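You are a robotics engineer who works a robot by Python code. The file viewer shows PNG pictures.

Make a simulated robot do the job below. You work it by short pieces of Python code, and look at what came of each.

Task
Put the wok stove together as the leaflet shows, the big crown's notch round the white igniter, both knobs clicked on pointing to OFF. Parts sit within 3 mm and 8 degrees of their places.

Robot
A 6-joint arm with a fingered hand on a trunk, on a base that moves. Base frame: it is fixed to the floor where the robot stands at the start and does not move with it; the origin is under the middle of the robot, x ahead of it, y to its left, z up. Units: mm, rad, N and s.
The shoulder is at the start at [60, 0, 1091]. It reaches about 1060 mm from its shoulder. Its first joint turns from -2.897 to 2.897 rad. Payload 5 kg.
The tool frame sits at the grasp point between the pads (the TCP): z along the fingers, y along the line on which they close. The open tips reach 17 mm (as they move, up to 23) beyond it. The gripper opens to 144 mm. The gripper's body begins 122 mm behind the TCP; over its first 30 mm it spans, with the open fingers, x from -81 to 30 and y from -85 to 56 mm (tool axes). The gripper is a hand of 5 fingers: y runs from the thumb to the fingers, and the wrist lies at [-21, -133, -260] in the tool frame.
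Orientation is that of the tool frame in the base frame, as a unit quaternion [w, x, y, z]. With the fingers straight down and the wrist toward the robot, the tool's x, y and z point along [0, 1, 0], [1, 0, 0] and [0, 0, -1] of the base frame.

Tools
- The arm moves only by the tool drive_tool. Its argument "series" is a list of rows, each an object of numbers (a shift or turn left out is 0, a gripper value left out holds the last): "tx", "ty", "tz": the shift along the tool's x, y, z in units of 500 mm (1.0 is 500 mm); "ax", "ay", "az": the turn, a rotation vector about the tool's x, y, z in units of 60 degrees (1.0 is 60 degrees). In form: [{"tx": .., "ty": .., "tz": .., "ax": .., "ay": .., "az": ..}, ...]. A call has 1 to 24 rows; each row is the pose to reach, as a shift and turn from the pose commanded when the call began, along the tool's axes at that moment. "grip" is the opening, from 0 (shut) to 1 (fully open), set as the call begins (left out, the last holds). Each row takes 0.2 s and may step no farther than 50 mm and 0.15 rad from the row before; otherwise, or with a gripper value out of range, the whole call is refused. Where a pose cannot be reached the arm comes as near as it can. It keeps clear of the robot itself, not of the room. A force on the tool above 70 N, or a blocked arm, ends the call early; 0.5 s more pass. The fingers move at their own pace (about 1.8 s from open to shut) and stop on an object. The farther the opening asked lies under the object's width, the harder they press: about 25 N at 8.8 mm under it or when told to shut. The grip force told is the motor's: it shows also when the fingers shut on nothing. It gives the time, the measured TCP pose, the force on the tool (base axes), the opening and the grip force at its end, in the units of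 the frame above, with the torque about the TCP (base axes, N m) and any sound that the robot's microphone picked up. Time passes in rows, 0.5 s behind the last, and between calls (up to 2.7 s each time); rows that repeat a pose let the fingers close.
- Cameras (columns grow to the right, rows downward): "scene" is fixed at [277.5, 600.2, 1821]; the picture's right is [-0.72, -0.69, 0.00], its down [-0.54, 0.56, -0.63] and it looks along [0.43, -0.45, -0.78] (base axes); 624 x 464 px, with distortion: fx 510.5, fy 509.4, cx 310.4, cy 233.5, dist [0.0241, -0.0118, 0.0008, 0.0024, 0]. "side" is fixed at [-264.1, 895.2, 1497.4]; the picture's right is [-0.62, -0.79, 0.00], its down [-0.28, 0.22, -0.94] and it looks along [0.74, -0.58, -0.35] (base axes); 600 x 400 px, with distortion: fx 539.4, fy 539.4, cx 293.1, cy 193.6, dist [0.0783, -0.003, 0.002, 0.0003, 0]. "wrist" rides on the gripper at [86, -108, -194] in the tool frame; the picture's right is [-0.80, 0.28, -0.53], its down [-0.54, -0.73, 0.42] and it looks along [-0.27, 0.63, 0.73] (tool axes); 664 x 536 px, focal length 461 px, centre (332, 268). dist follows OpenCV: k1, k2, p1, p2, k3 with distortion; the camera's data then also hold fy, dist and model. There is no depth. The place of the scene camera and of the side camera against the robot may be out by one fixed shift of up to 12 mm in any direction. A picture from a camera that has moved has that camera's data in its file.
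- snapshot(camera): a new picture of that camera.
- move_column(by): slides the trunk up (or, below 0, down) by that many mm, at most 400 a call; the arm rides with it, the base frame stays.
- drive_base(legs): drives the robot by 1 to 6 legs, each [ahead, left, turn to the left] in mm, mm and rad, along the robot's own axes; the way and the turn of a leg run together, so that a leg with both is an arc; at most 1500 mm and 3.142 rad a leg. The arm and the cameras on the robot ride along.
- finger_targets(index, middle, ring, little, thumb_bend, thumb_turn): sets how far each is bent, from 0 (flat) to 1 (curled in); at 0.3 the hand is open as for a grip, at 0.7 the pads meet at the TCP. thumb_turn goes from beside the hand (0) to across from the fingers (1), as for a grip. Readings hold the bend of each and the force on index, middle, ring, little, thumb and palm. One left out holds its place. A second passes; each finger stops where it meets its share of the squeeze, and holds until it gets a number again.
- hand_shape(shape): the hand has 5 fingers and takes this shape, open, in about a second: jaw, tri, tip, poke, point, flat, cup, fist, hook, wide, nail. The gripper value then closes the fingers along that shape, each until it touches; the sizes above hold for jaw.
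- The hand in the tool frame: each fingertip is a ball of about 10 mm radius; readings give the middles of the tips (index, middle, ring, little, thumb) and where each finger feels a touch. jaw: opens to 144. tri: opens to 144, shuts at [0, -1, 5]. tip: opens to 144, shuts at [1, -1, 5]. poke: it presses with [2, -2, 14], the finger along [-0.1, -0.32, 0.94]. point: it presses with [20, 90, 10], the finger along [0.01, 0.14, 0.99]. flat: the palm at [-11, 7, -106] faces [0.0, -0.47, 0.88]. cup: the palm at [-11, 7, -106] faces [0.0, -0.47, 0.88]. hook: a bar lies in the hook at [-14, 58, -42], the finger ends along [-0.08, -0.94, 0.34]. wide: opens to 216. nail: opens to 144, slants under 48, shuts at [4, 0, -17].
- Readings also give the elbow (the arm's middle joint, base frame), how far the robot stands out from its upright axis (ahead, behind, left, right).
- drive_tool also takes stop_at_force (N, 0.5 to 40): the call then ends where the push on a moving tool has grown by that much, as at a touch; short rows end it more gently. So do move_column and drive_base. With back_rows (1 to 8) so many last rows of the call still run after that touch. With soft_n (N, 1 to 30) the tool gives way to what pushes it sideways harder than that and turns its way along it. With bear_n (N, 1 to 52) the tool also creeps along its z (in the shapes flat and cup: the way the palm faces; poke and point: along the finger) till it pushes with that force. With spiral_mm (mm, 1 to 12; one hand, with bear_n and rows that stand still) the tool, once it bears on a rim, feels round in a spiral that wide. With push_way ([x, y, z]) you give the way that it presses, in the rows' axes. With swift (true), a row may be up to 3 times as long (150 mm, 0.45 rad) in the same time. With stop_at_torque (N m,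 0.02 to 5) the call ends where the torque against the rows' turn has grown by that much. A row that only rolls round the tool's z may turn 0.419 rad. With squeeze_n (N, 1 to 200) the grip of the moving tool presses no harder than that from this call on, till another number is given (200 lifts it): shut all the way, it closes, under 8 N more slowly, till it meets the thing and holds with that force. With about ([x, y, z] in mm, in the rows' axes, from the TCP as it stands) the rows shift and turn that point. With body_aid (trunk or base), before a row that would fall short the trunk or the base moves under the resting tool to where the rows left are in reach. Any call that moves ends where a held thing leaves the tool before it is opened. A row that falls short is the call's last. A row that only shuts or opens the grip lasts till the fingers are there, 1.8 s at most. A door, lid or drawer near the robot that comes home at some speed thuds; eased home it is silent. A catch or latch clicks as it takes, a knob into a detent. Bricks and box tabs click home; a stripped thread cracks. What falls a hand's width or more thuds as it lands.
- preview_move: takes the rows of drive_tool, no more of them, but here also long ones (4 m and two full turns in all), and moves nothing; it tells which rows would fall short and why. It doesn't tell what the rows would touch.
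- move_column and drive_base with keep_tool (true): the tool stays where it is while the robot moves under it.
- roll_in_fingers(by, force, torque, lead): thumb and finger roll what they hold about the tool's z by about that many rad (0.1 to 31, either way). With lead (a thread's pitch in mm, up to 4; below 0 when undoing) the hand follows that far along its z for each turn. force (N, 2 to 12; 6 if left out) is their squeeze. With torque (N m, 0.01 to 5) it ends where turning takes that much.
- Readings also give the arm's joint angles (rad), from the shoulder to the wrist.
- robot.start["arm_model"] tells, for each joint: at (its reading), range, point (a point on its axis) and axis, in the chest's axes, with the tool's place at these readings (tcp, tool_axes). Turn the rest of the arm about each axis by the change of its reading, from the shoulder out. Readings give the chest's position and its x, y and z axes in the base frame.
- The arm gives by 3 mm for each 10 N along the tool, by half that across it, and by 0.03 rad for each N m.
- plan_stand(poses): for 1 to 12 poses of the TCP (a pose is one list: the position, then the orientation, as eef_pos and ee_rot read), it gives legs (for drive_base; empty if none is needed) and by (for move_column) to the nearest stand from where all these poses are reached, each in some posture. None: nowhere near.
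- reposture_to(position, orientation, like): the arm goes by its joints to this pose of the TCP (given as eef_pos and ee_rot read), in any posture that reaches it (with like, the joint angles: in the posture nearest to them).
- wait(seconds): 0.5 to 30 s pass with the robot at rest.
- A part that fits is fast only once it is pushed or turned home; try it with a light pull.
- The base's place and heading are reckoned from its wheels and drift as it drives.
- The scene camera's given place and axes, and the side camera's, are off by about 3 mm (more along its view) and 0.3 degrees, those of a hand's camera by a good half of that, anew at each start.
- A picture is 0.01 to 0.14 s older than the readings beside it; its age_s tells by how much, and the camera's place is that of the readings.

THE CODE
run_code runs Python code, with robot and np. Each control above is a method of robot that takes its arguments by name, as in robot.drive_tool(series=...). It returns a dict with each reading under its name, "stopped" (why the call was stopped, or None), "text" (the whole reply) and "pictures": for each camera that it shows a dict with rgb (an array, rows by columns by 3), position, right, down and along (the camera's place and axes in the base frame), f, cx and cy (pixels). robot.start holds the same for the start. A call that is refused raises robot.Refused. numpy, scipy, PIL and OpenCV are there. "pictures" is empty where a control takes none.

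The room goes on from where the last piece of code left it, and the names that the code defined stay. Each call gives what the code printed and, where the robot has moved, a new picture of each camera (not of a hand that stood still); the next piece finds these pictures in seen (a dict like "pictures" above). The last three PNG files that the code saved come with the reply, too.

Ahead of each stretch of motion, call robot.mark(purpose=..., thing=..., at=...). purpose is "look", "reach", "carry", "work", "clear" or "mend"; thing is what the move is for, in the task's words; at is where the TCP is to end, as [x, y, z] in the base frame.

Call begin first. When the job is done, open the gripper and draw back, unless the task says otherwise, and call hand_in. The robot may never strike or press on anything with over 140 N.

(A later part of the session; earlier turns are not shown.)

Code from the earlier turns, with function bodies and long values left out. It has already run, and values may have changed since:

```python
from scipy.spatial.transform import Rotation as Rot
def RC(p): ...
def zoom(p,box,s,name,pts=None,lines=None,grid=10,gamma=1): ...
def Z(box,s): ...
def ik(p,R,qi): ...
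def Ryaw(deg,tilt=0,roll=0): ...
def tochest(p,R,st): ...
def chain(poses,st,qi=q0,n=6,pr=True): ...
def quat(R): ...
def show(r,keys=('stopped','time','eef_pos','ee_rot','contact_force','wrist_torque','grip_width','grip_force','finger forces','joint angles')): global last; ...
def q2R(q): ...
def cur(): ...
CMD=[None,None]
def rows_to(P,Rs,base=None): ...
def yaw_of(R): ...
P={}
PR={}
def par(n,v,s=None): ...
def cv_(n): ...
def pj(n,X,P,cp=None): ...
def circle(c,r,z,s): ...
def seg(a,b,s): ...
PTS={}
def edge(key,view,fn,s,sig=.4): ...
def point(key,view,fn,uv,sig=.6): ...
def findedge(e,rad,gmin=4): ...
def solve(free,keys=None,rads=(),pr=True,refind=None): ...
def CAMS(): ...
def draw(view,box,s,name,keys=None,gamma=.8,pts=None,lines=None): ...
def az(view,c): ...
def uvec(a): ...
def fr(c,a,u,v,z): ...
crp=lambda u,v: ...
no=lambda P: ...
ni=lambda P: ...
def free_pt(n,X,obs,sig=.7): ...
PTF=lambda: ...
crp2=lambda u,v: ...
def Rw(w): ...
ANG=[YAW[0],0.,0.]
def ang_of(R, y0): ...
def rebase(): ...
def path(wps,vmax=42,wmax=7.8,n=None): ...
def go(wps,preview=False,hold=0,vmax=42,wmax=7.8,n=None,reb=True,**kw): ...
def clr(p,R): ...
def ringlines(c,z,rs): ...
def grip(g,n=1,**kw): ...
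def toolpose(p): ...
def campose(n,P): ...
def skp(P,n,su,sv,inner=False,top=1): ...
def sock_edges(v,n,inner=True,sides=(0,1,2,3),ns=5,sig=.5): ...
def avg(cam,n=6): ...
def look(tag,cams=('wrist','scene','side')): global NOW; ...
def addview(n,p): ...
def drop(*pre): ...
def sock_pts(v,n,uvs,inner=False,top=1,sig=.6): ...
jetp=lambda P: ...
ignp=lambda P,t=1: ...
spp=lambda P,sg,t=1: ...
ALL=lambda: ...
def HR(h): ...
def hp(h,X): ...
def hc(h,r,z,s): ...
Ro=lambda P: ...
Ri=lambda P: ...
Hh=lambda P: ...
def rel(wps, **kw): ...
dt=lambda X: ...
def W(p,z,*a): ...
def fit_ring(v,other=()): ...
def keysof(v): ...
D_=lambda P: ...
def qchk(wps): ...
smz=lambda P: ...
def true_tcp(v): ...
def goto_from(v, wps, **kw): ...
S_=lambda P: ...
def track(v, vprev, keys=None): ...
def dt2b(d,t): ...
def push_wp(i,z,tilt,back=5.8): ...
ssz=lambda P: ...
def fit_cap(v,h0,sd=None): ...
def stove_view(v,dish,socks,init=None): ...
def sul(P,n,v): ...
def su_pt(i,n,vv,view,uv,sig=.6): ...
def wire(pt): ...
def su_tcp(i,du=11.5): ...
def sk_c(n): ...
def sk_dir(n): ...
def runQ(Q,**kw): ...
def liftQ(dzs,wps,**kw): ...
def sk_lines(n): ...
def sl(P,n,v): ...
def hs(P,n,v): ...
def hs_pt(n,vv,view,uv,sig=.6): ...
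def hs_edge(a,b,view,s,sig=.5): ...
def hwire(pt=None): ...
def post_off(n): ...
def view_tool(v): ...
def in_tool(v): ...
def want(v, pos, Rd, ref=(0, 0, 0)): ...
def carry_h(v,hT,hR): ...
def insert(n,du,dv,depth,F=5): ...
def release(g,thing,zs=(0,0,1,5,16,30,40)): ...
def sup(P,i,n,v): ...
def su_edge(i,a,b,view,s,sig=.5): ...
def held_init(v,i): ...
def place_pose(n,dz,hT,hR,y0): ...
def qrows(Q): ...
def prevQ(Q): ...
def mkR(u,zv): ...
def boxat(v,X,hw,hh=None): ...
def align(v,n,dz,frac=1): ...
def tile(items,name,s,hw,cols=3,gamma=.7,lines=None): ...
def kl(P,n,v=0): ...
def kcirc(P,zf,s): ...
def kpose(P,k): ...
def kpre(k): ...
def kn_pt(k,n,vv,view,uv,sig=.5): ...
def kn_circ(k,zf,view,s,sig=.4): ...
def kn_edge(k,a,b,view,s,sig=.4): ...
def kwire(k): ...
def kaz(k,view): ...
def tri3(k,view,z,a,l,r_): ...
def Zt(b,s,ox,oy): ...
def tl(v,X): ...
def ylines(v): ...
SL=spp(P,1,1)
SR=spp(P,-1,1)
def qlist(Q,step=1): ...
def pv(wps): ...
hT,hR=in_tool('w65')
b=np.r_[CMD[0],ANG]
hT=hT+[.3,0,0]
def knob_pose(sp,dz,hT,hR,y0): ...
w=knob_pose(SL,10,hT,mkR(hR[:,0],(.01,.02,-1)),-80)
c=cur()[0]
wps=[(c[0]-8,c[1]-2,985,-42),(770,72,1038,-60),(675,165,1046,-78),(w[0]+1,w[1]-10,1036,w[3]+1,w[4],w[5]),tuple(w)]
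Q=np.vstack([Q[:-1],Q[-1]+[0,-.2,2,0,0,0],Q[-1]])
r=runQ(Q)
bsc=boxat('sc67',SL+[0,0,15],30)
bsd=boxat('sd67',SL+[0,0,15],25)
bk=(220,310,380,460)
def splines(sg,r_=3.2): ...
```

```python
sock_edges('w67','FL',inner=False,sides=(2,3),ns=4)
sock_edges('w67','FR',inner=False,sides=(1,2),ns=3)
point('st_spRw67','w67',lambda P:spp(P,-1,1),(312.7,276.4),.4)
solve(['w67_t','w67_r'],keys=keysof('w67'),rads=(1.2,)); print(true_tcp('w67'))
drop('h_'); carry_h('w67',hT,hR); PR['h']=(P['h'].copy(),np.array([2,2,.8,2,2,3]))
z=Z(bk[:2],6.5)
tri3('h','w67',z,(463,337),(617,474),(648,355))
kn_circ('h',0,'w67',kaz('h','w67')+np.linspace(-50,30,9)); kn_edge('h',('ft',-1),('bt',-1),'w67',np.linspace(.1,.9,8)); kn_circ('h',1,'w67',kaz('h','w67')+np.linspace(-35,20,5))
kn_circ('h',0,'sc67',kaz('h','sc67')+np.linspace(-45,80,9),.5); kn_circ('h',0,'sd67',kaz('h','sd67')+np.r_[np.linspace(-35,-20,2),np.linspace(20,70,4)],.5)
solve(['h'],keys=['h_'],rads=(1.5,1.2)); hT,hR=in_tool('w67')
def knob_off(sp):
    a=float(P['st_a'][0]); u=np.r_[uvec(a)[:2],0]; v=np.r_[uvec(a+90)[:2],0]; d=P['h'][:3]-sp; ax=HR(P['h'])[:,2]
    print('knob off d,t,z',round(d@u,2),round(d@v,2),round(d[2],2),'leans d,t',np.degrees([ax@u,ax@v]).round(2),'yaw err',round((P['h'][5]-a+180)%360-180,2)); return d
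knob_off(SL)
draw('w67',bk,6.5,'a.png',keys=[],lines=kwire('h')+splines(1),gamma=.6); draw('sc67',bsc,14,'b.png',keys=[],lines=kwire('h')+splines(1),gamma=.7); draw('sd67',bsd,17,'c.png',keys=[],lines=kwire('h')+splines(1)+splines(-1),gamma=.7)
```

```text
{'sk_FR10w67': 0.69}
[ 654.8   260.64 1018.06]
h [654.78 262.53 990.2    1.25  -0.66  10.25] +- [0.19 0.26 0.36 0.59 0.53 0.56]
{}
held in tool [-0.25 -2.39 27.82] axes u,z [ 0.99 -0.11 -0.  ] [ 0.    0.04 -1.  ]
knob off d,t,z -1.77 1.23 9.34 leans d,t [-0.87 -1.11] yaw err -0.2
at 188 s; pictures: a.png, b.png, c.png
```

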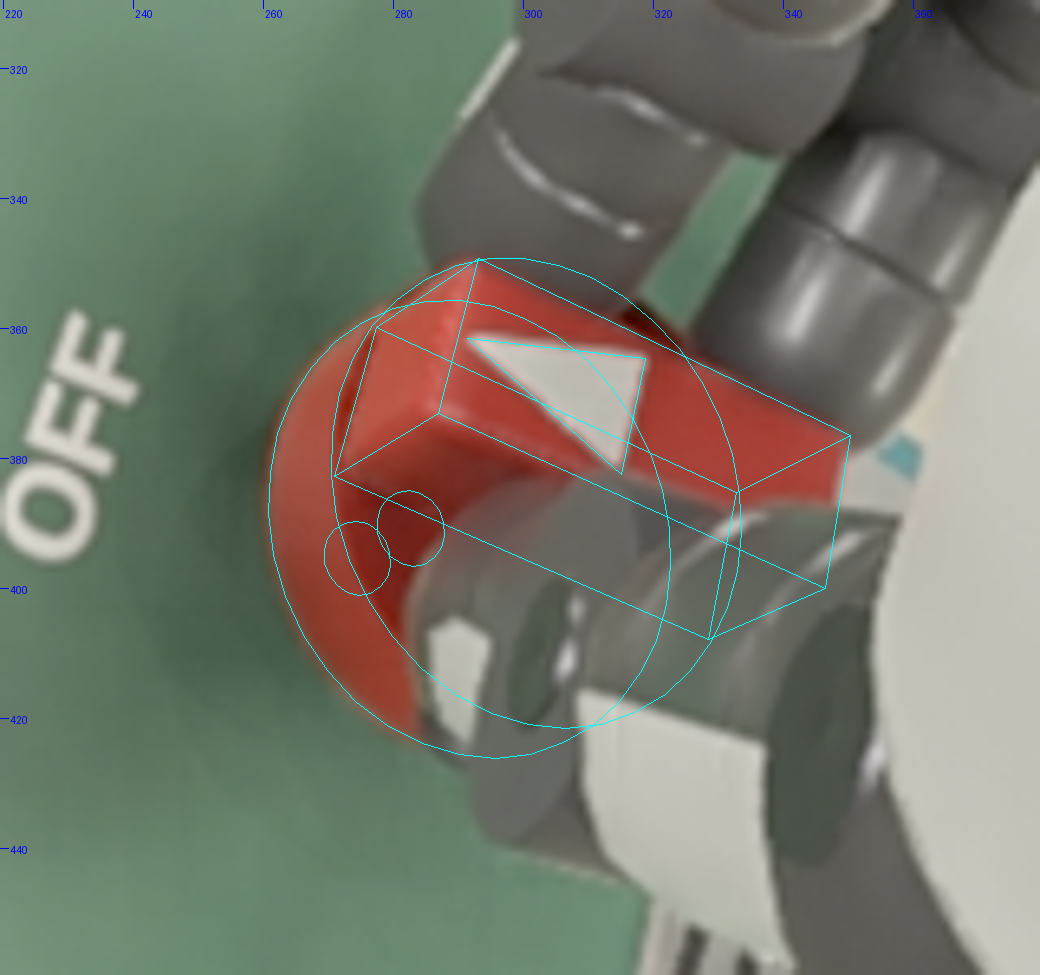

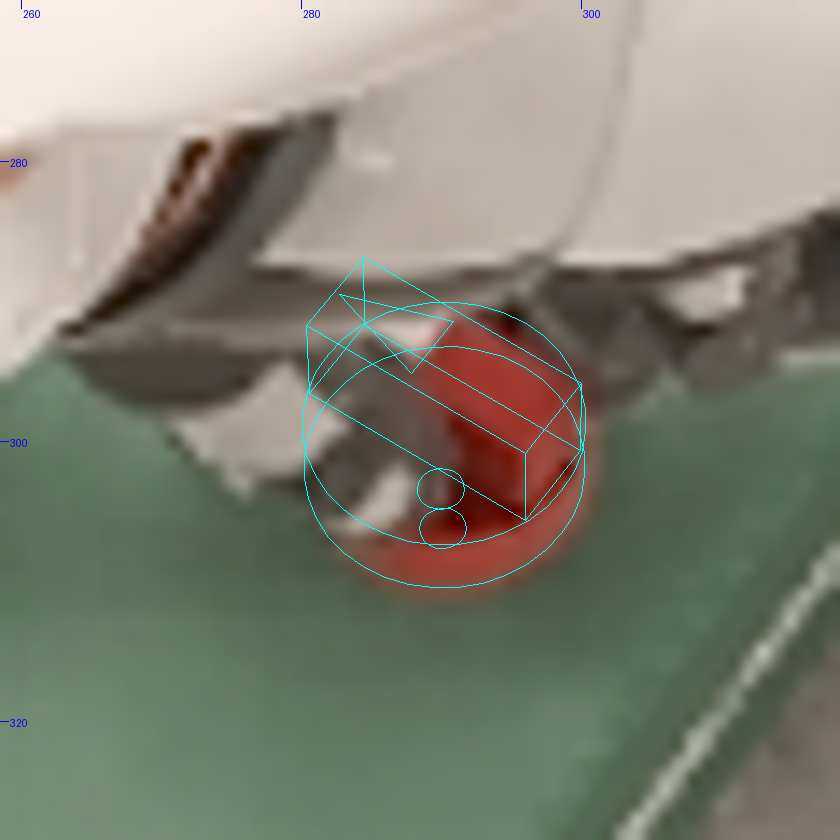

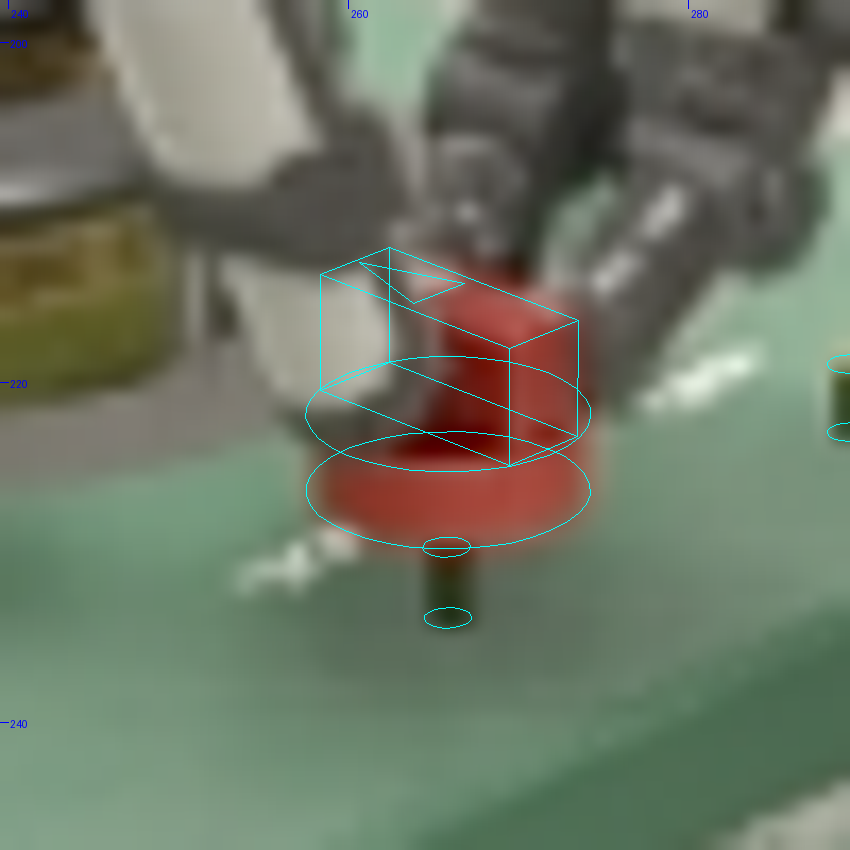

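```python
def kalign(v,sp,dz,frac=.7):
    Rd=HR([0,0,0,0,0,float(P['st_a'][0])]); Rh=HR(P['h']); Rd=Rot.from_rotvec(frac*Rot.from_matrix(Rd@Rh.T).as_rotvec()).as_matrix()@Rh
    w=want(v,sp+[0,0,dz],Rd); print(w-np.r_[CMD[0],ANG]); return go([w],reb=False,vmax=5,wmax=2.2)
def kview(v,pv_,right=False):
    P[v+'_t'][:]=P[pv_+'_t']; P[v+'_r'][:]=P[pv_+'_r']
    stove_view(v,np.r_[np.linspace(95,125,5),np.linspace(163,215,9)],[])
    sock_edges(v,'FL',inner=False,sides=(2,3),ns=4); sock_edges(v,'FR',inner=False,sides=(1,2),ns=3)
    solve([v+'_t',v+'_r'],keys=keysof(v),rads=(1.5,1.2)); print(true_tcp(v))
r=kalign('w67',SL,2)
look(68)
kview('w68','w67'); carry_h('w68',hT,hR); knob_off(SL)
draw('w68',(60,140,380,480),3,'a.png',keys=['st_'],lines=sk_lines('FL')+sk_lines('FR')+splines(-1)+kwire('h'),gamma=.6)
draw('sd68',bsd,17,'c.png',keys=[],lines=kwire('h')+splines(1)+splines(-1),gamma=.7)
```

```text
[ 2.19 -0.46 -7.32  0.15 -0.84 -0.52]
stopped: None | time: 189.6 | eef_pos: [656.8, 259.7, 1011.5] | ee_rot: [0.015, 0.999, 0.037, -0.001] | contact_force: [0.2, 0.5, -0.6] | wrist_torque: [-0.01, 0.02, -0.03] | grip_width: 10.2 | grip_force: 20.4 | finger forces: [11.9, 7.9, 0.0, 0.0, 17.4, 0.0] | joint angles: [-0.846, 0.101, 0.0, 1.993, -1.072, 1.894, 1.864]
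    ['touch: [[9.4, 10.4, 12.5], [-13.8, 6.4, 7.4], -, -, [-2.0, -14.1, 8.8]]', "joints allow a turn about the tool's z of: [1.745, -1.745]"]
   err [0.11 0.56 0.92] [ 0.05  0.32 -0.04]
w68 [ 657.35  260.6  1010.83] [-85.75  -1.68  -0.06] 1
{}
w68 true [ 657.47  260.62 1011.23] [0.12 0.02 0.4 ]
{'sk_FR10w68': 1.06, 'sk_FR20w68': 0.79}
[ 657.49  260.42 1011.02]
knob off d,t,z 0.4 0.24 2.28 leans d,t [ 0.03 -0.54] yaw err -0.1
at 190 s; pictures: scene, wrist, side, a.png, c.png
```

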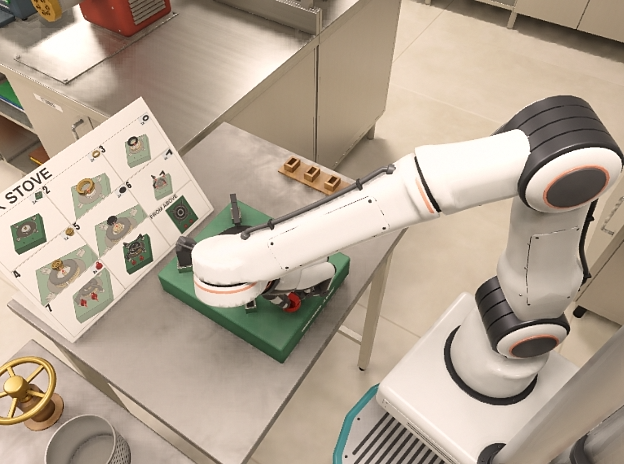

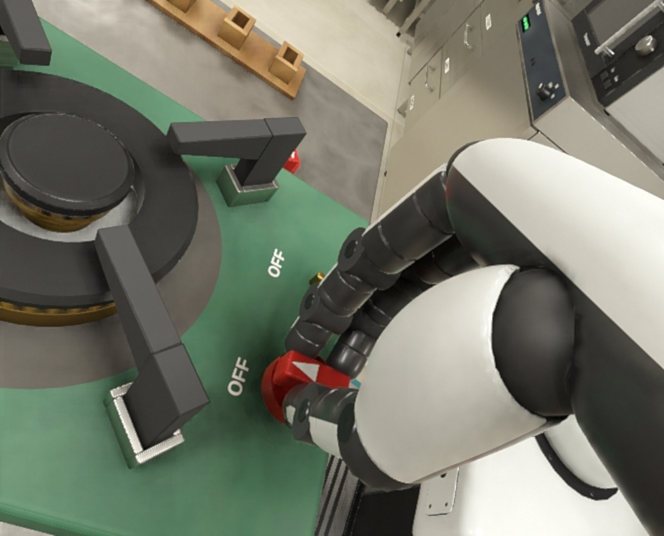

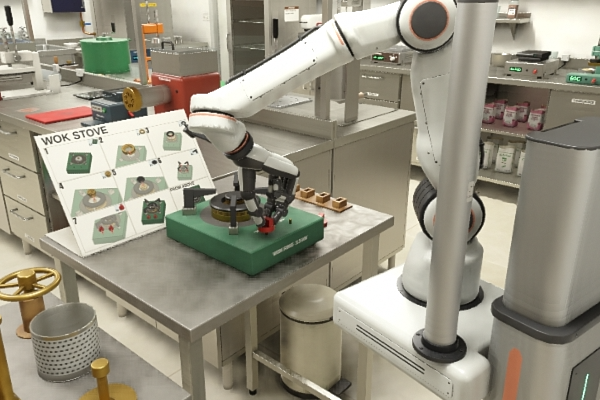

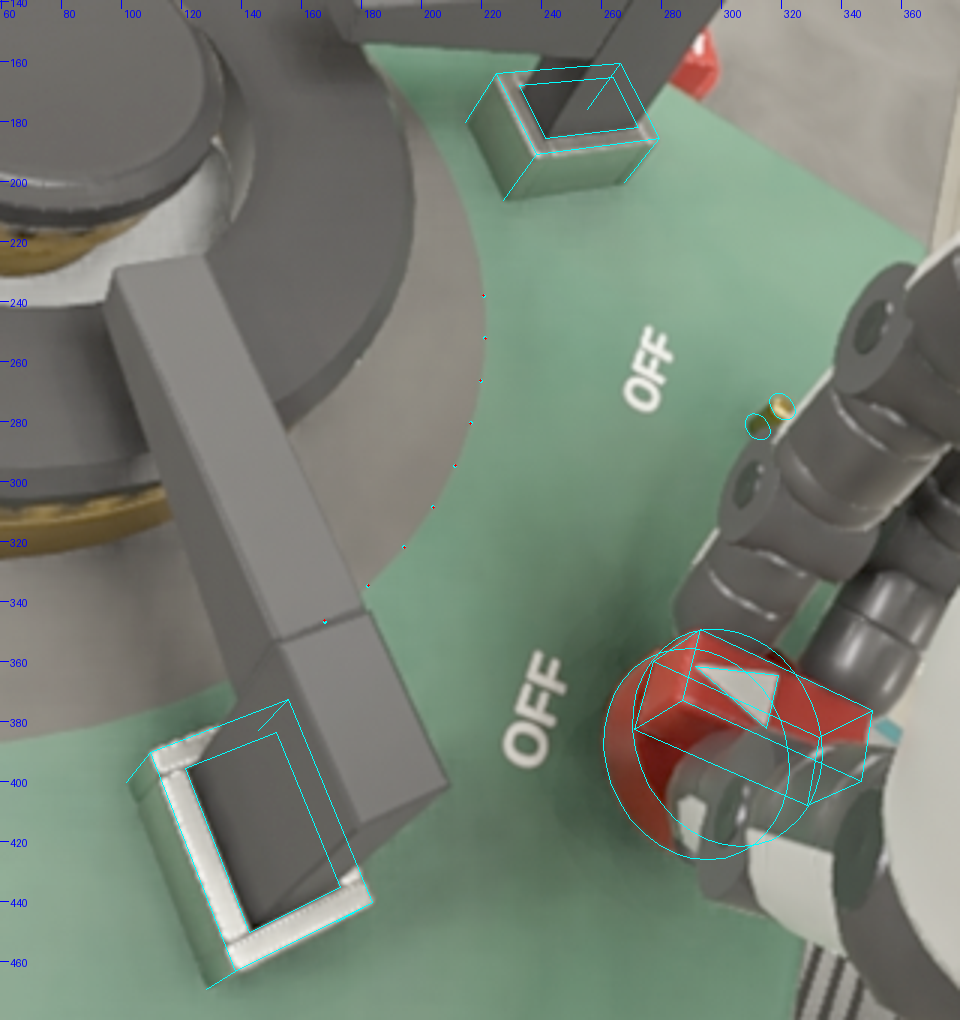

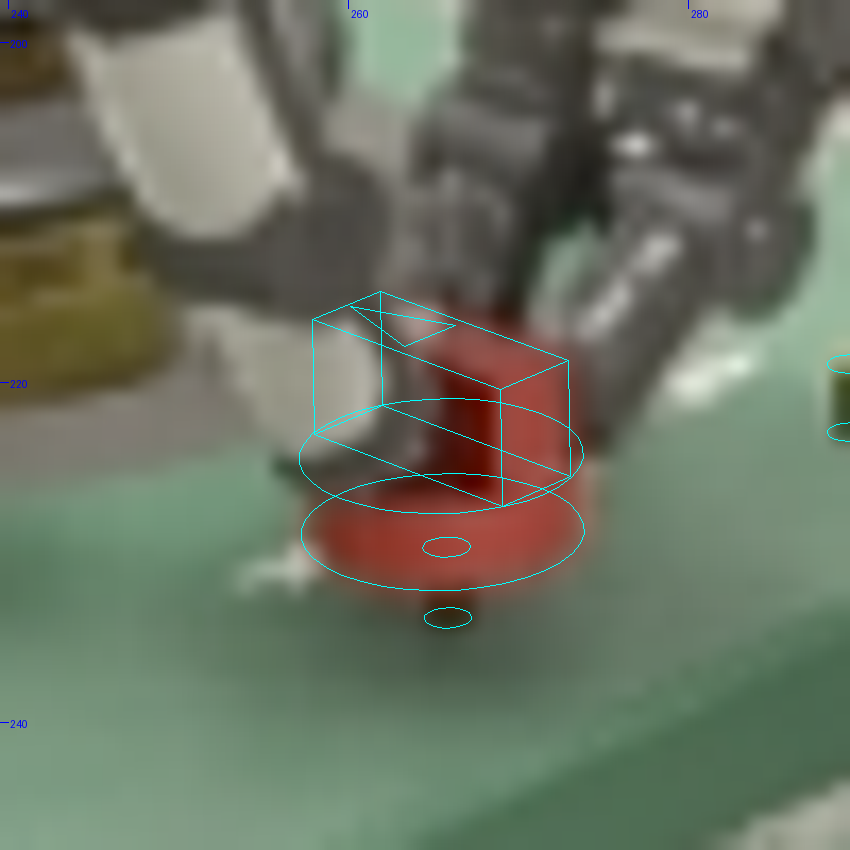

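```python
def kinsert(dd,dt_,depth,F):
    a=float(P['st_a'][0]); d=-dd*uvec(a)[:2]-dt_*uvec(a+90)[:2]; rebase(); b=np.r_[CMD[0],ANG]
    zs=[.7,2]+list(np.arange(4,depth,2.5))+[depth]
    r=runQ([b+[d[0],d[1],-zz,0,0,0] for zz in zs],stop_at_force=F); print('went',cur()[0]-b[:3]); return r
r=kinsert(.35,.2,18,9)
print([l for l in r['text'].split('\n') if 'sound' in l or 'click' in l or 'heard' in l])
look(69)
kview('w69','w68'); carry_h('w69',hT,hR); knob_off(SL)
draw('w69',bk,6,'a.png',keys=[],lines=splines(1)+kwire('h'),gamma=.6)
draw('sd69',bsd,17,'c.png',keys=[],lines=kwire('h')+splines(1)+splines(-1),gamma=.7)
```

```text
stopped: stopped in row 9: the force on the tool changed by as much as was asked; the commanded pose now lies on the row's line, as far along as the tool got | time: 191.8 | eef_pos: [656.6, 258.7, 998.1] | ee_rot: [0.017, 0.999, 0.037, 0.001] | contact_force: [0.0, -1.4, 2.4] | wrist_torque: [0.0, -0.15, 0.02] | grip_width: 10.3 | grip_force: 20.9 | finger forces: [14.8, 7.4, 0.1, 0.0, 17.6, 0.1] | joint angles: [-0.848, 0.113, 0.0, 2.012, -1.054, 1.854, 1.899]
    ['touch: [[8.9, 11.4, 13.5], [-13.9, 6.5, 6.4], -, -, [-3.2, -14.1, 9.6]]', "joints allow a turn about the tool's z of: [1.745, -1.745]", 'heard: snap', "stopped in row 9: the force on the tool changed by as much as was asked; the commanded pose now lies on the row's line, as far along as the tool got"]
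went [ -0.2  -1.  -13.4]
['heard: snap']
w69 [656.29 259.12 999.14] [-85.59  -1.77   0.06] 1
{}
w69 true [657.21 260.1  999.13] [ 0.92  0.99 -0.01]
{'sk_FR20w69': 0.72}
[657.34 260.18 999.64]
knob off d,t,z 0.25 -0.03 -9.1 leans d,t [-0.08 -0.41] yaw err 0.06
at 192 s; pictures: scene, wrist, side, a.png, c.png
```

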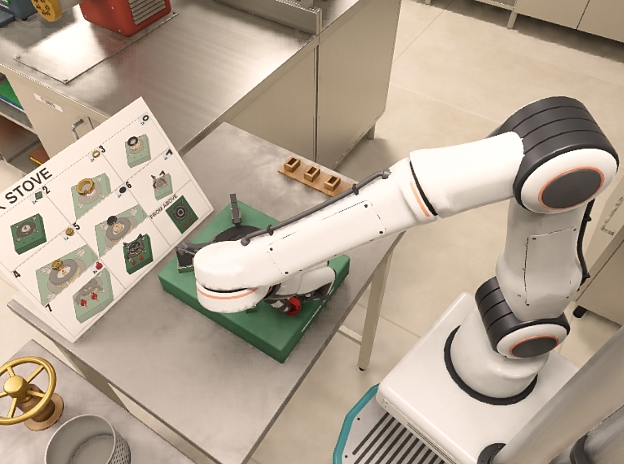

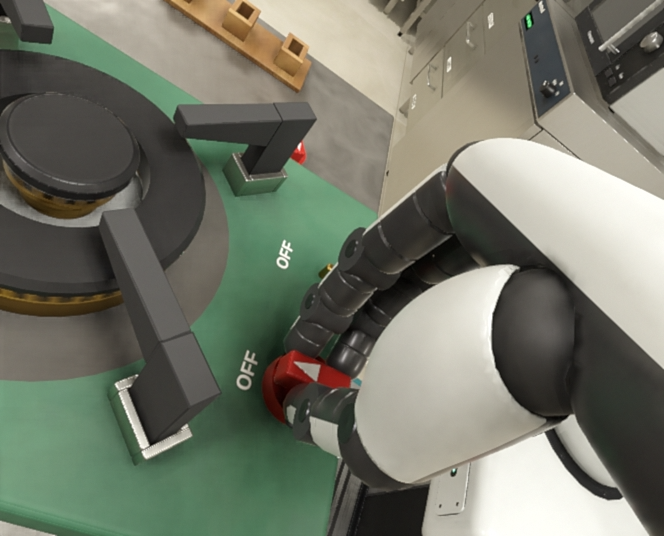

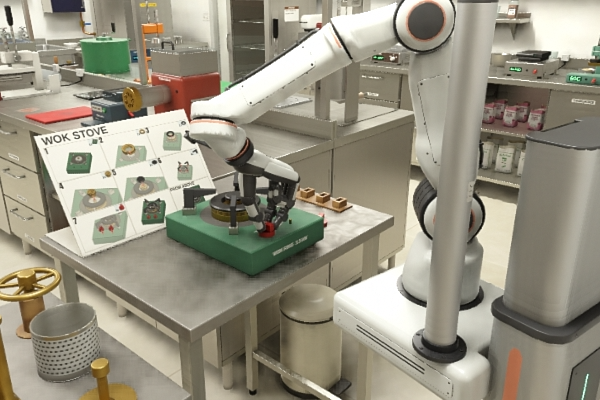

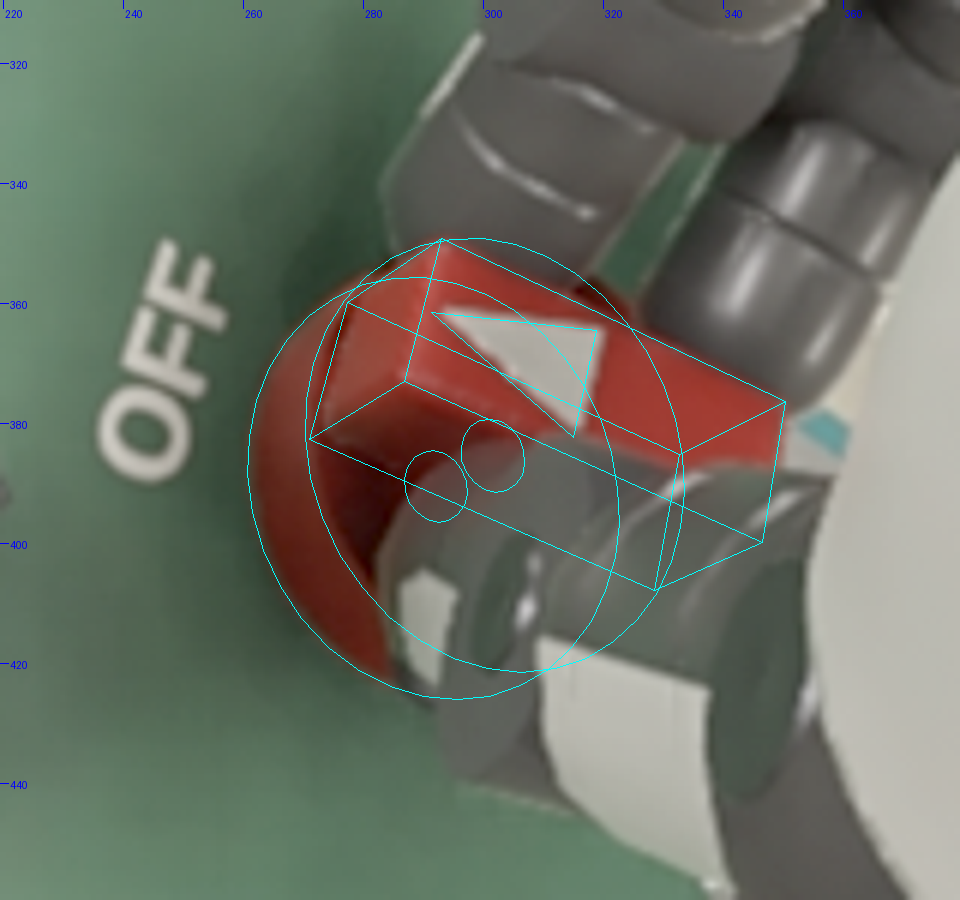

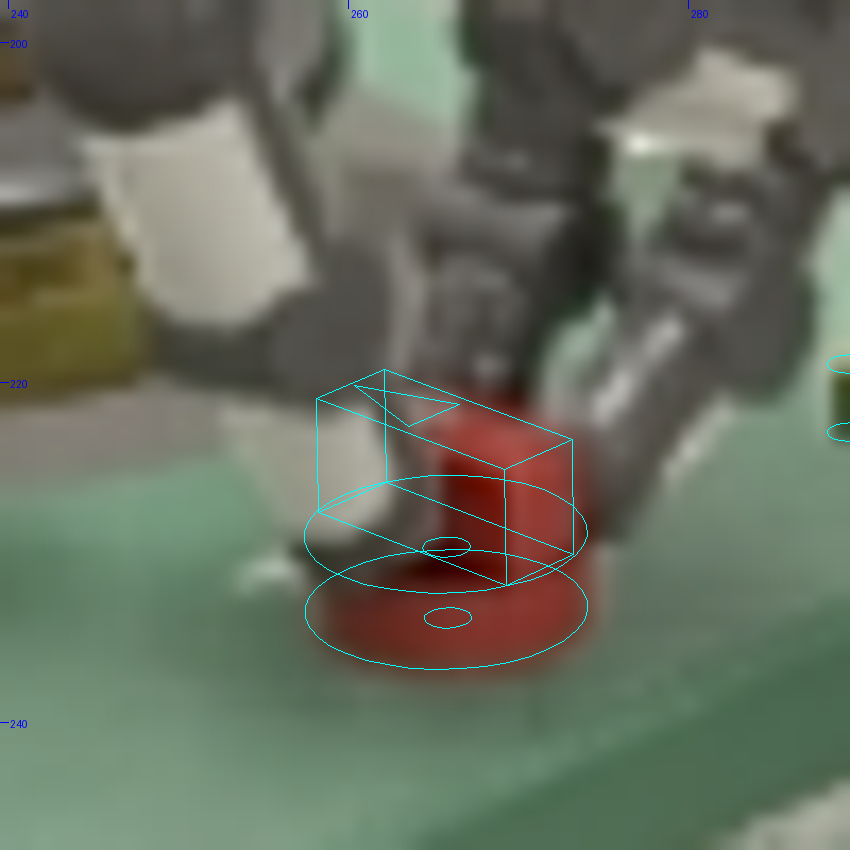

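```python
def pull(thing,zs=(1,2,2,2)):
    rebase(); b=np.r_[CMD[0],ANG]
    robot.mark(purpose='work',thing=thing,at=[float(b[0]),float(b[1]),float(b[2]+zs[-1])])
    r=runQ([b+[0,0,zz,0,0,0] for zz in zs]); print('went',cur()[0]-b[:3]); return r
r=pull('first knob')
look(70)
kview('w70','w69'); carry_h('w70',hT,hR); knob_off(SL)
draw('w70',bk,6,'a.png',keys=[],lines=splines(1)+kwire('h'),gamma=.6)
```

```text
stopped: None | time: 192.8 | eef_pos: [656.7, 258.8, 998.2] | ee_rot: [0.017, 0.999, 0.037, 0.001] | contact_force: [-0.8, -1.8, -6.6] | wrist_torque: [0.04, -0.11, 0.02] | grip_width: 10.2 | grip_force: 19.9 | finger forces: [13.3, 6.4, 0.0, 0.0, 16.2, 0.0] | joint angles: [-0.848, 0.115, 0.0, 2.011, -1.056, 1.855, 1.899]
    ['mean force: [-0.96, -2.29, -4.97]', 'touch: [[8.7, 9.5, 12.6], [-13.6, 5.6, 5.3], -, -, [-3.4, -12.4, 9.2]]', "joints allow a turn about the tool's z of: [1.745, -1.745]"]
   err [ 0.1  0.1 -1.9] [ 0.  0. -0.]
went [0.1 0.1 0.1]
w70 [657.22 260.54 997.36] [-85.67  -1.92   0.25] 1
{}
w70 true [657.14 260.35 998.52] [-0.09 -0.2   1.16]
{'sk_FR10w70': 0.84, 'sk_FR20w70': 1.07}
[657.17 259.95 997.96]
knob off d,t,z 0.11 -0.3 -10.79 leans d,t [-0.22 -0.25] yaw err 0.0
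at 193 s; pictures: scene, wrist, side, a.png
```

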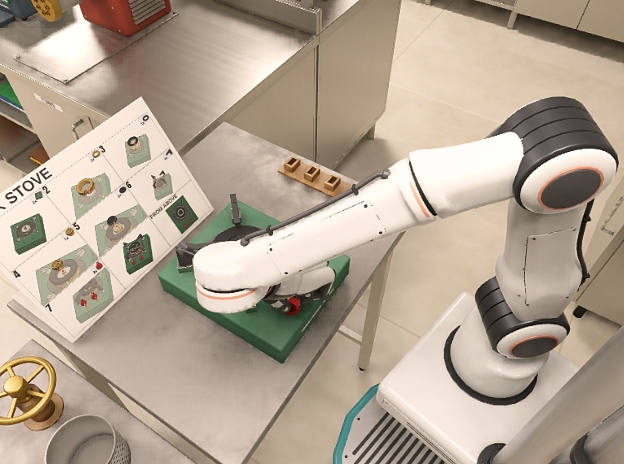

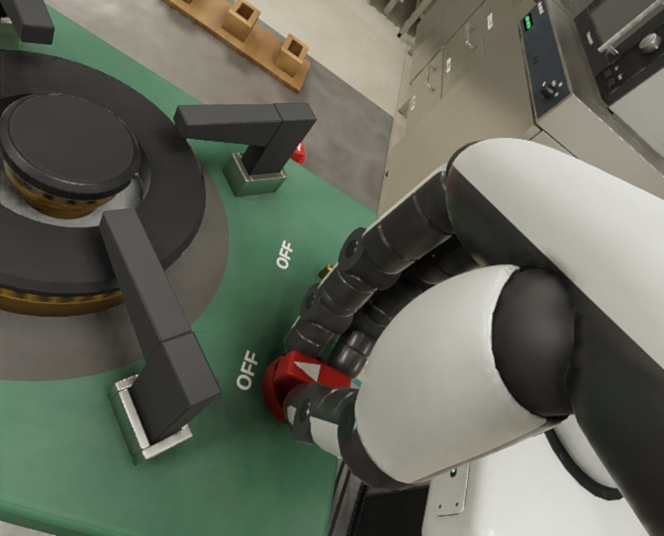

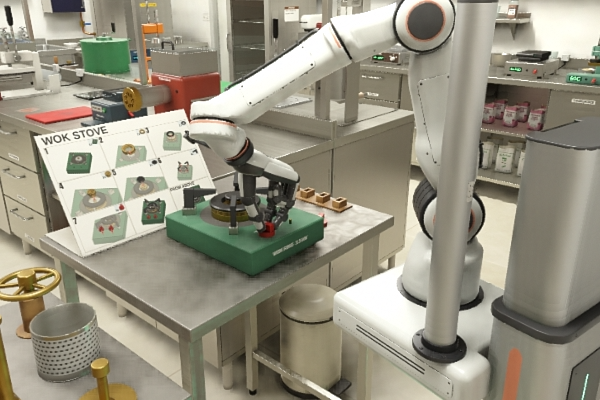

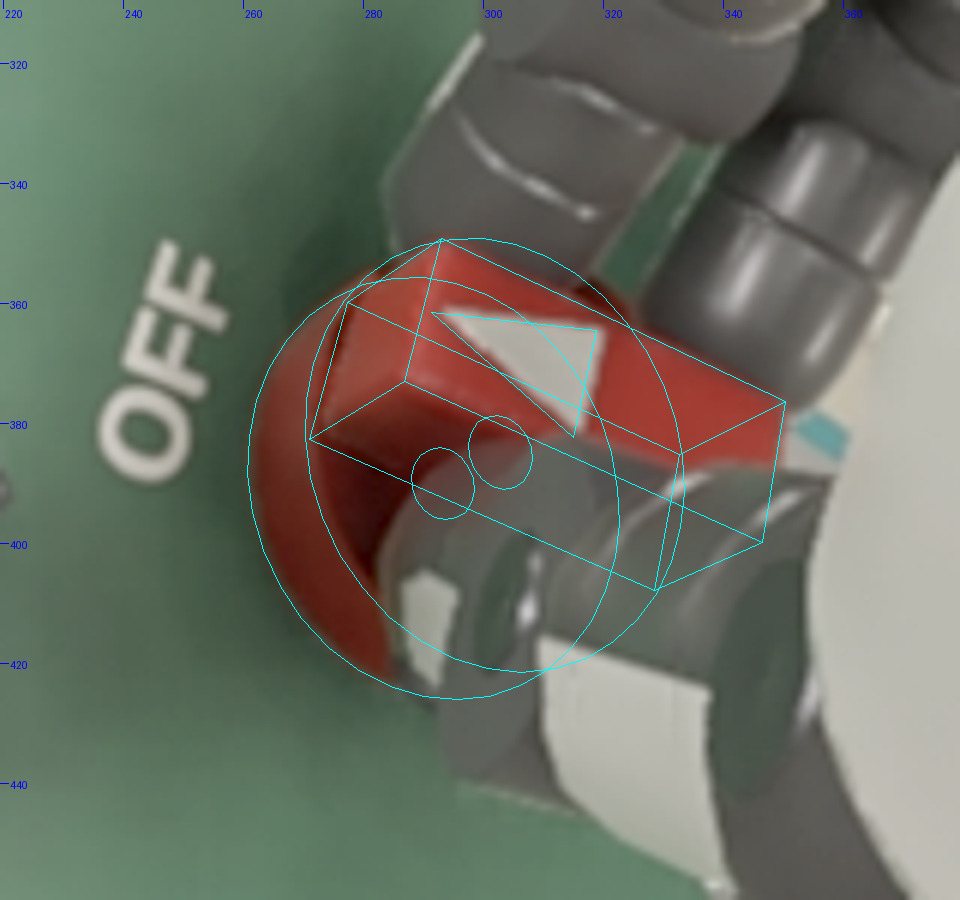

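```python
r=release(0.18,'first knob',zs=(0,0,1,5,16,28,36))
look(71)
kA=P['knA']; yA=kA[2]-90
if not r['stopped'] and r['grip_width']>20:
    wps=[(680,140,1052,-58),(735,62,1028,-16),(745,37,992,17),(kA[0]+1,kA[1]+1,968,yA-3),(kA[0],kA[1],957,yA)]
    rebase(); Q=path(wps,wmax=6.5); qrows(Q); prevQ(Q); print(Q.round(0))
zoom(cv_('w71'),(160,300,400,500),4,'b.png',gamma=.6)
```

```text
stopped: None | time: 195.8 | eef_pos: [655.1, 259.2, 1035.6] | ee_rot: [0.017, 0.999, 0.037, 0.001] | contact_force: [-0.2, -1.1, 0.6] | wrist_torque: [0.02, -0.03, -0.01] | grip_width: 25.6 | grip_force: 0.0 | finger forces: [0.0, 0.0, 0.0, 0.0, 0.0, 0.1] | joint angles: [-0.848, 0.068, 0.0, 1.965, -1.112, 1.97, 1.801]
    ["joints allow a turn about the tool's z of: [1.745, -1.745]"]
   err [-1.6  0.4  1.4] [ 0.  0. -0.]
w71 [ 655.11  259.32 1036.53] [-85.63  -1.81   0.05] 1
max step 0.37 min q5 0.51 max err 0.0 end [ 0.38 -0.11  0.    2.37  0.67  0.84 -1.88]
21 rows; every row is in reach
[[ 657.  243. 1039.  -83.   -2.    0.]
 [ 662.  216. 1044.  -77.   -1.    0.]
 [ 667.  187. 1048.  -71.   -1.    0.]
 [ 673.  161. 1051.  -65.   -0.    0.]
 [ 680.  141. 1052.  -58.   -0.    0.]
 [ 687.  125. 1051.  -52.    0.    0.]
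 [ 697.  110. 1049.  -46.    0.    0.]
 [ 707.   97. 1046.  -39.    0.    0.]
 [ 717.   86. 1041.  -33.    0.    0.]
 [ 725.   76. 1036.  -27.    0.    0.]
 [ 732.   67. 1031.  -20.    0.    0.]
 [ 736.   60. 1026.  -14.    0.    0.]
 [ 739.   54. 1021.   -8.    0.    0.]
 [ 741.   48. 1014.   -1.    0.    0.]
 [ 743.   44. 1007.    5.    0.    0.]
 [ 745.   40.  999.   11.    0.    0.]
 [ 745.   37.  991.   18.    0.    0.]
 [ 743.   35.  984.   24.    0.    0.]
 [ 740.   33.  975.   30.    0.    0.]
 [ 739.   32.  966.   35.    0.    0.]
 [ 738.   31.  957.   37.    0.    0.]]
at 196 s; pictures: scene, wrist, side, b.png
```

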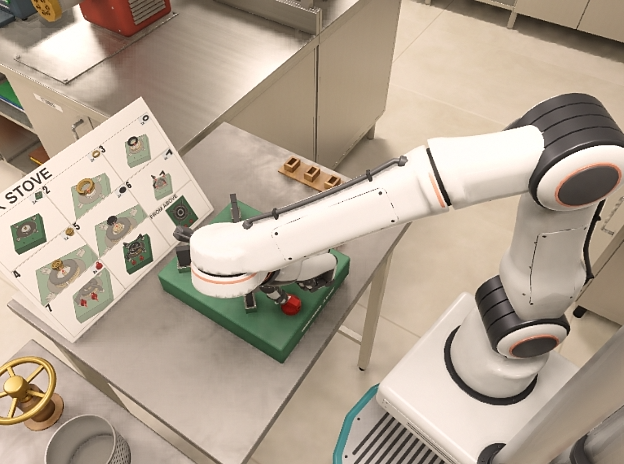

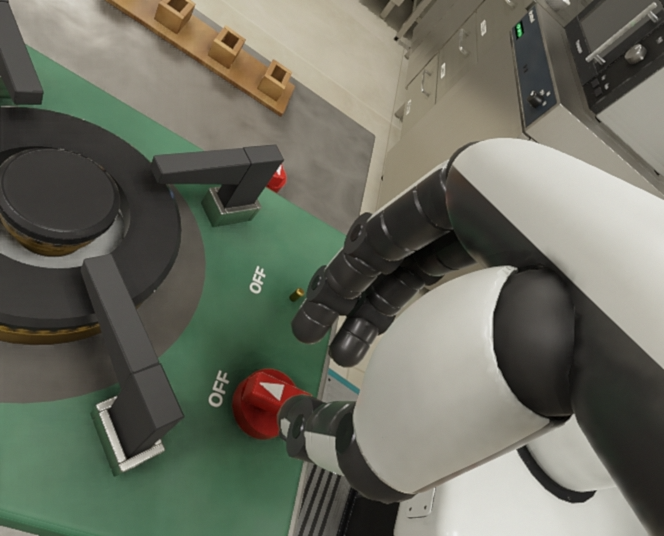

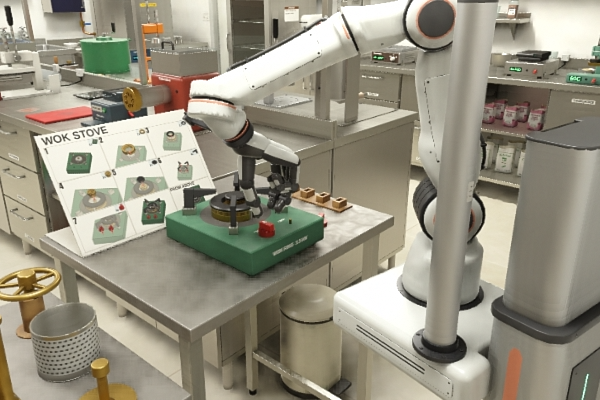

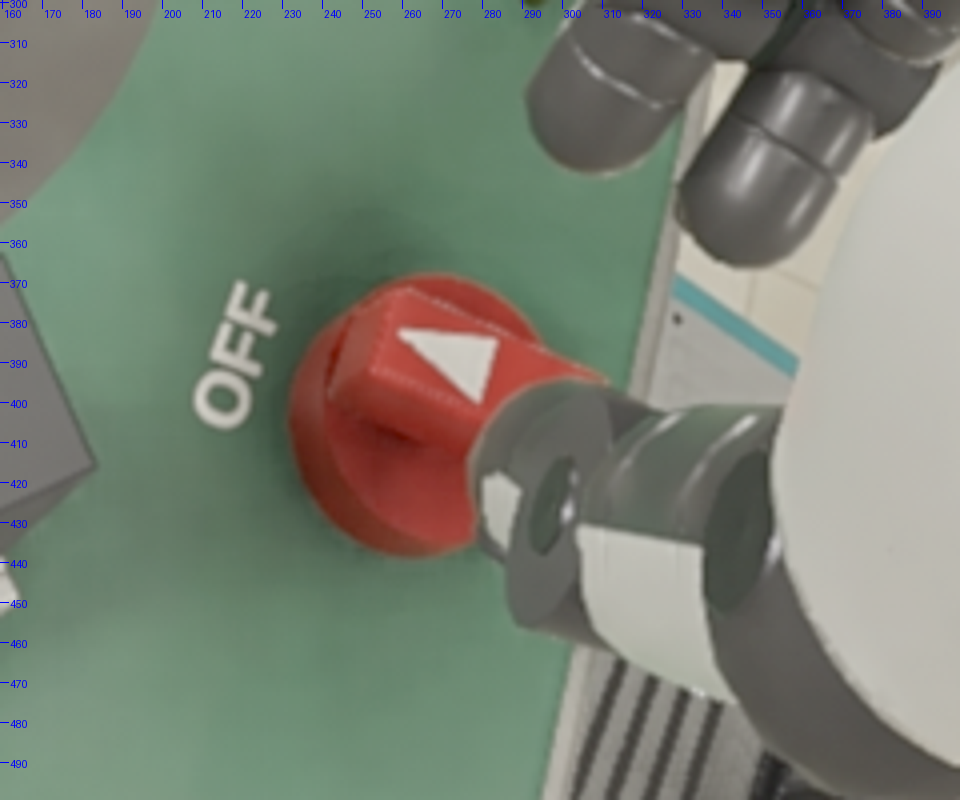

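```python
robot.mark(purpose='reach',thing='second knob',at=[float(kA[0]),float(kA[1]),929.])
r=runQ(Q)
look(72)
zoom(cv_('w72'),(200,300,380,470),6,'a.png',lines=kwire('A'),grid=10,gamma=.6)
zoom(cv_('w72'),(0,0,400,536),2,'b.png',lines=sk_lines('FR')+sk_lines('BR')+kwire('A'),grid=20,gamma=.6)
```

```text
stopped: None | time: 200.5 | eef_pos: [741.1, 32.1, 957.6] | ee_rot: [0.001, 0.444, 0.896, 0.003] | contact_force: [0.7, 0.4, 0.7] | wrist_torque: [0.0, -0.02, 0.01] | grip_width: 25.6 | grip_force: 0.0 | finger forces: [0.0, 0.0, 0.0, 0.1, 0.1, 0.0] | joint angles: [0.382, -0.105, 0.0, 2.361, 0.672, 0.848, -1.897]
    ["joints allow a turn about the tool's z of: [0.524, -1.222]"]
   err [3.23 1.27 0.6 ] [ 0.26 -0.26  0.49]
w72 [740.91  30.53 958.61] [37.23 -0.28 -0.11] 1
at 201 s; pictures: scene, wrist, side, a.png, b.png
```

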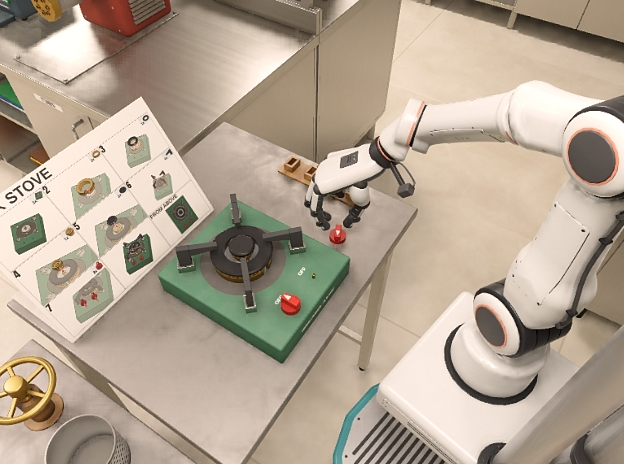

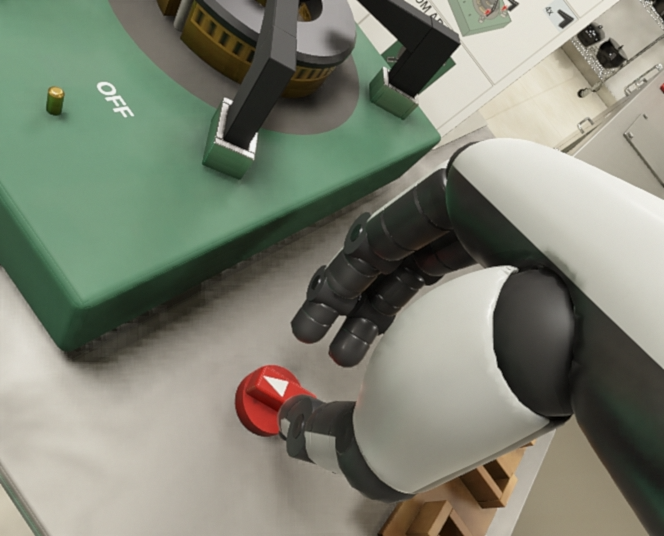

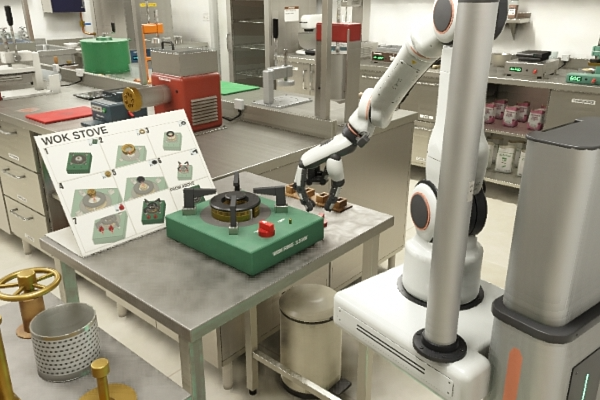

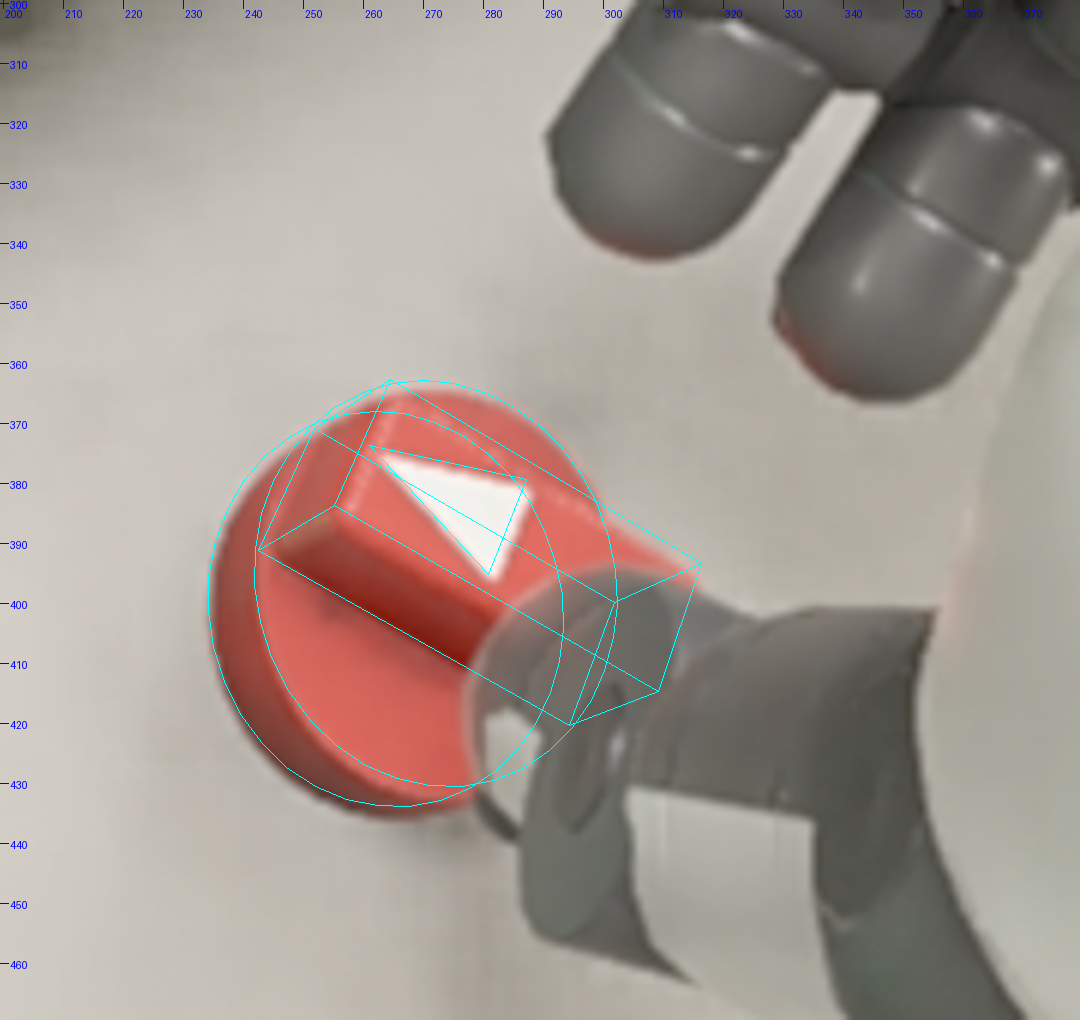

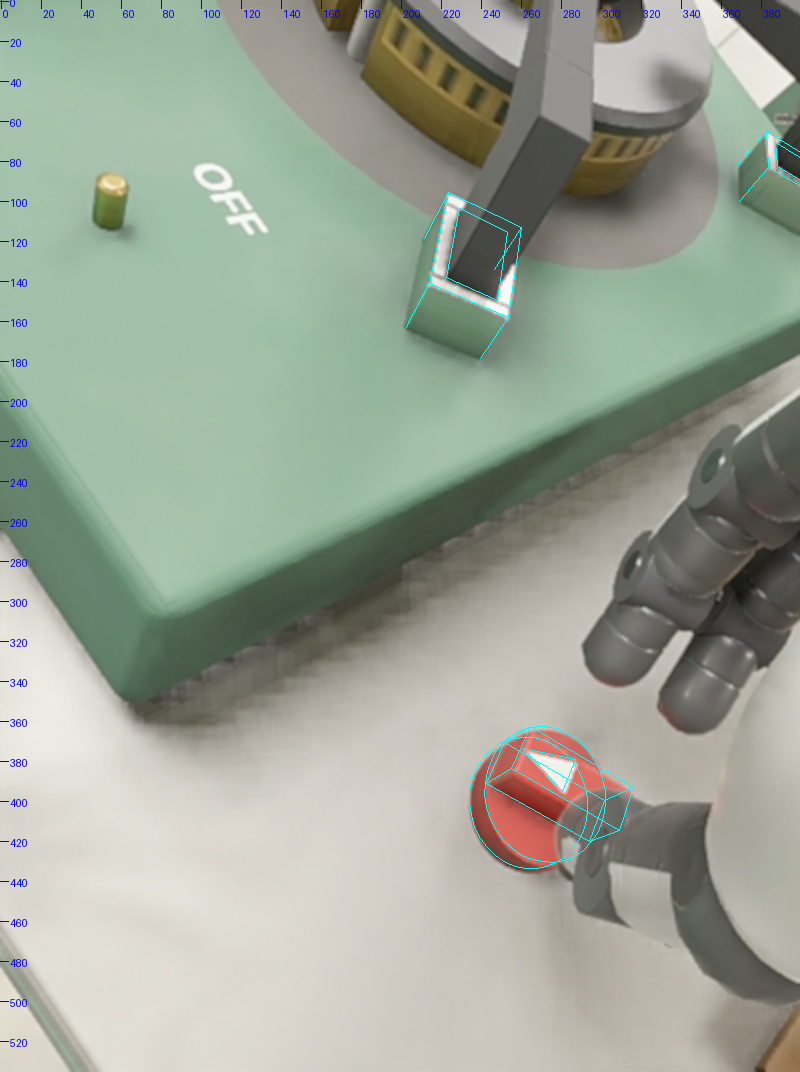

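```python
stove_view('w72',np.r_[np.linspace(190,228,6),np.linspace(250,320,8)],[])
sock_edges('w72','FR',inner=False,sides=(2,3),ns=4)
point('st_spRw72','w72',lambda P:spp(P,-1,1),Z((0,0),2)(113,183),.6)
solve(['w72_t','w72_r'],keys=keysof('w72'),rads=(1.2,)); print(true_tcp('w72'))
z=Z((200,300),6)
tri3('A','w72',z,(376,454),(496,584),(534,489))
kn_circ('A',0,'w72',kaz('A','w72')+np.linspace(-75,75,13)); kn_circ('A',1,'w72',np.linspace(-125,-30,7))
solve(['knA'],keys=keysof('w72'),rads=(2.5,1.2))
solve(['w72_t','w72_r','knA'],keys=keysof('w72')+['knA'],rads=(1.2,)); print(true_tcp('w72'),P['w72_t'],P['w72_r'],cur()[0])
draw('w72',(200,300,380,470),6,'a.png',keys=[],lines=kwire('A'),gamma=.6)
```

```text
{}
w72 true [741.3   31.09 958.66] [0.38 0.55 0.05]
{'st_spRw72': 1.4}
[741.66  31.38 957.89]
knA [738.1   30.67 125.46] +- [0.08 0.07 1.21]
{'st_spRw72': 1.4}
knA [737.88  30.84 126.13] +- [0.08 0.1  0.81]
{'st_spRw72': 1.45}
[741.6   31.49 957.59] [ 0.69  0.96 -1.01] [ 0.15 -0.09 -0.07] [741.1  32.1 957.6]
at 201 s; pictures: a.png
```

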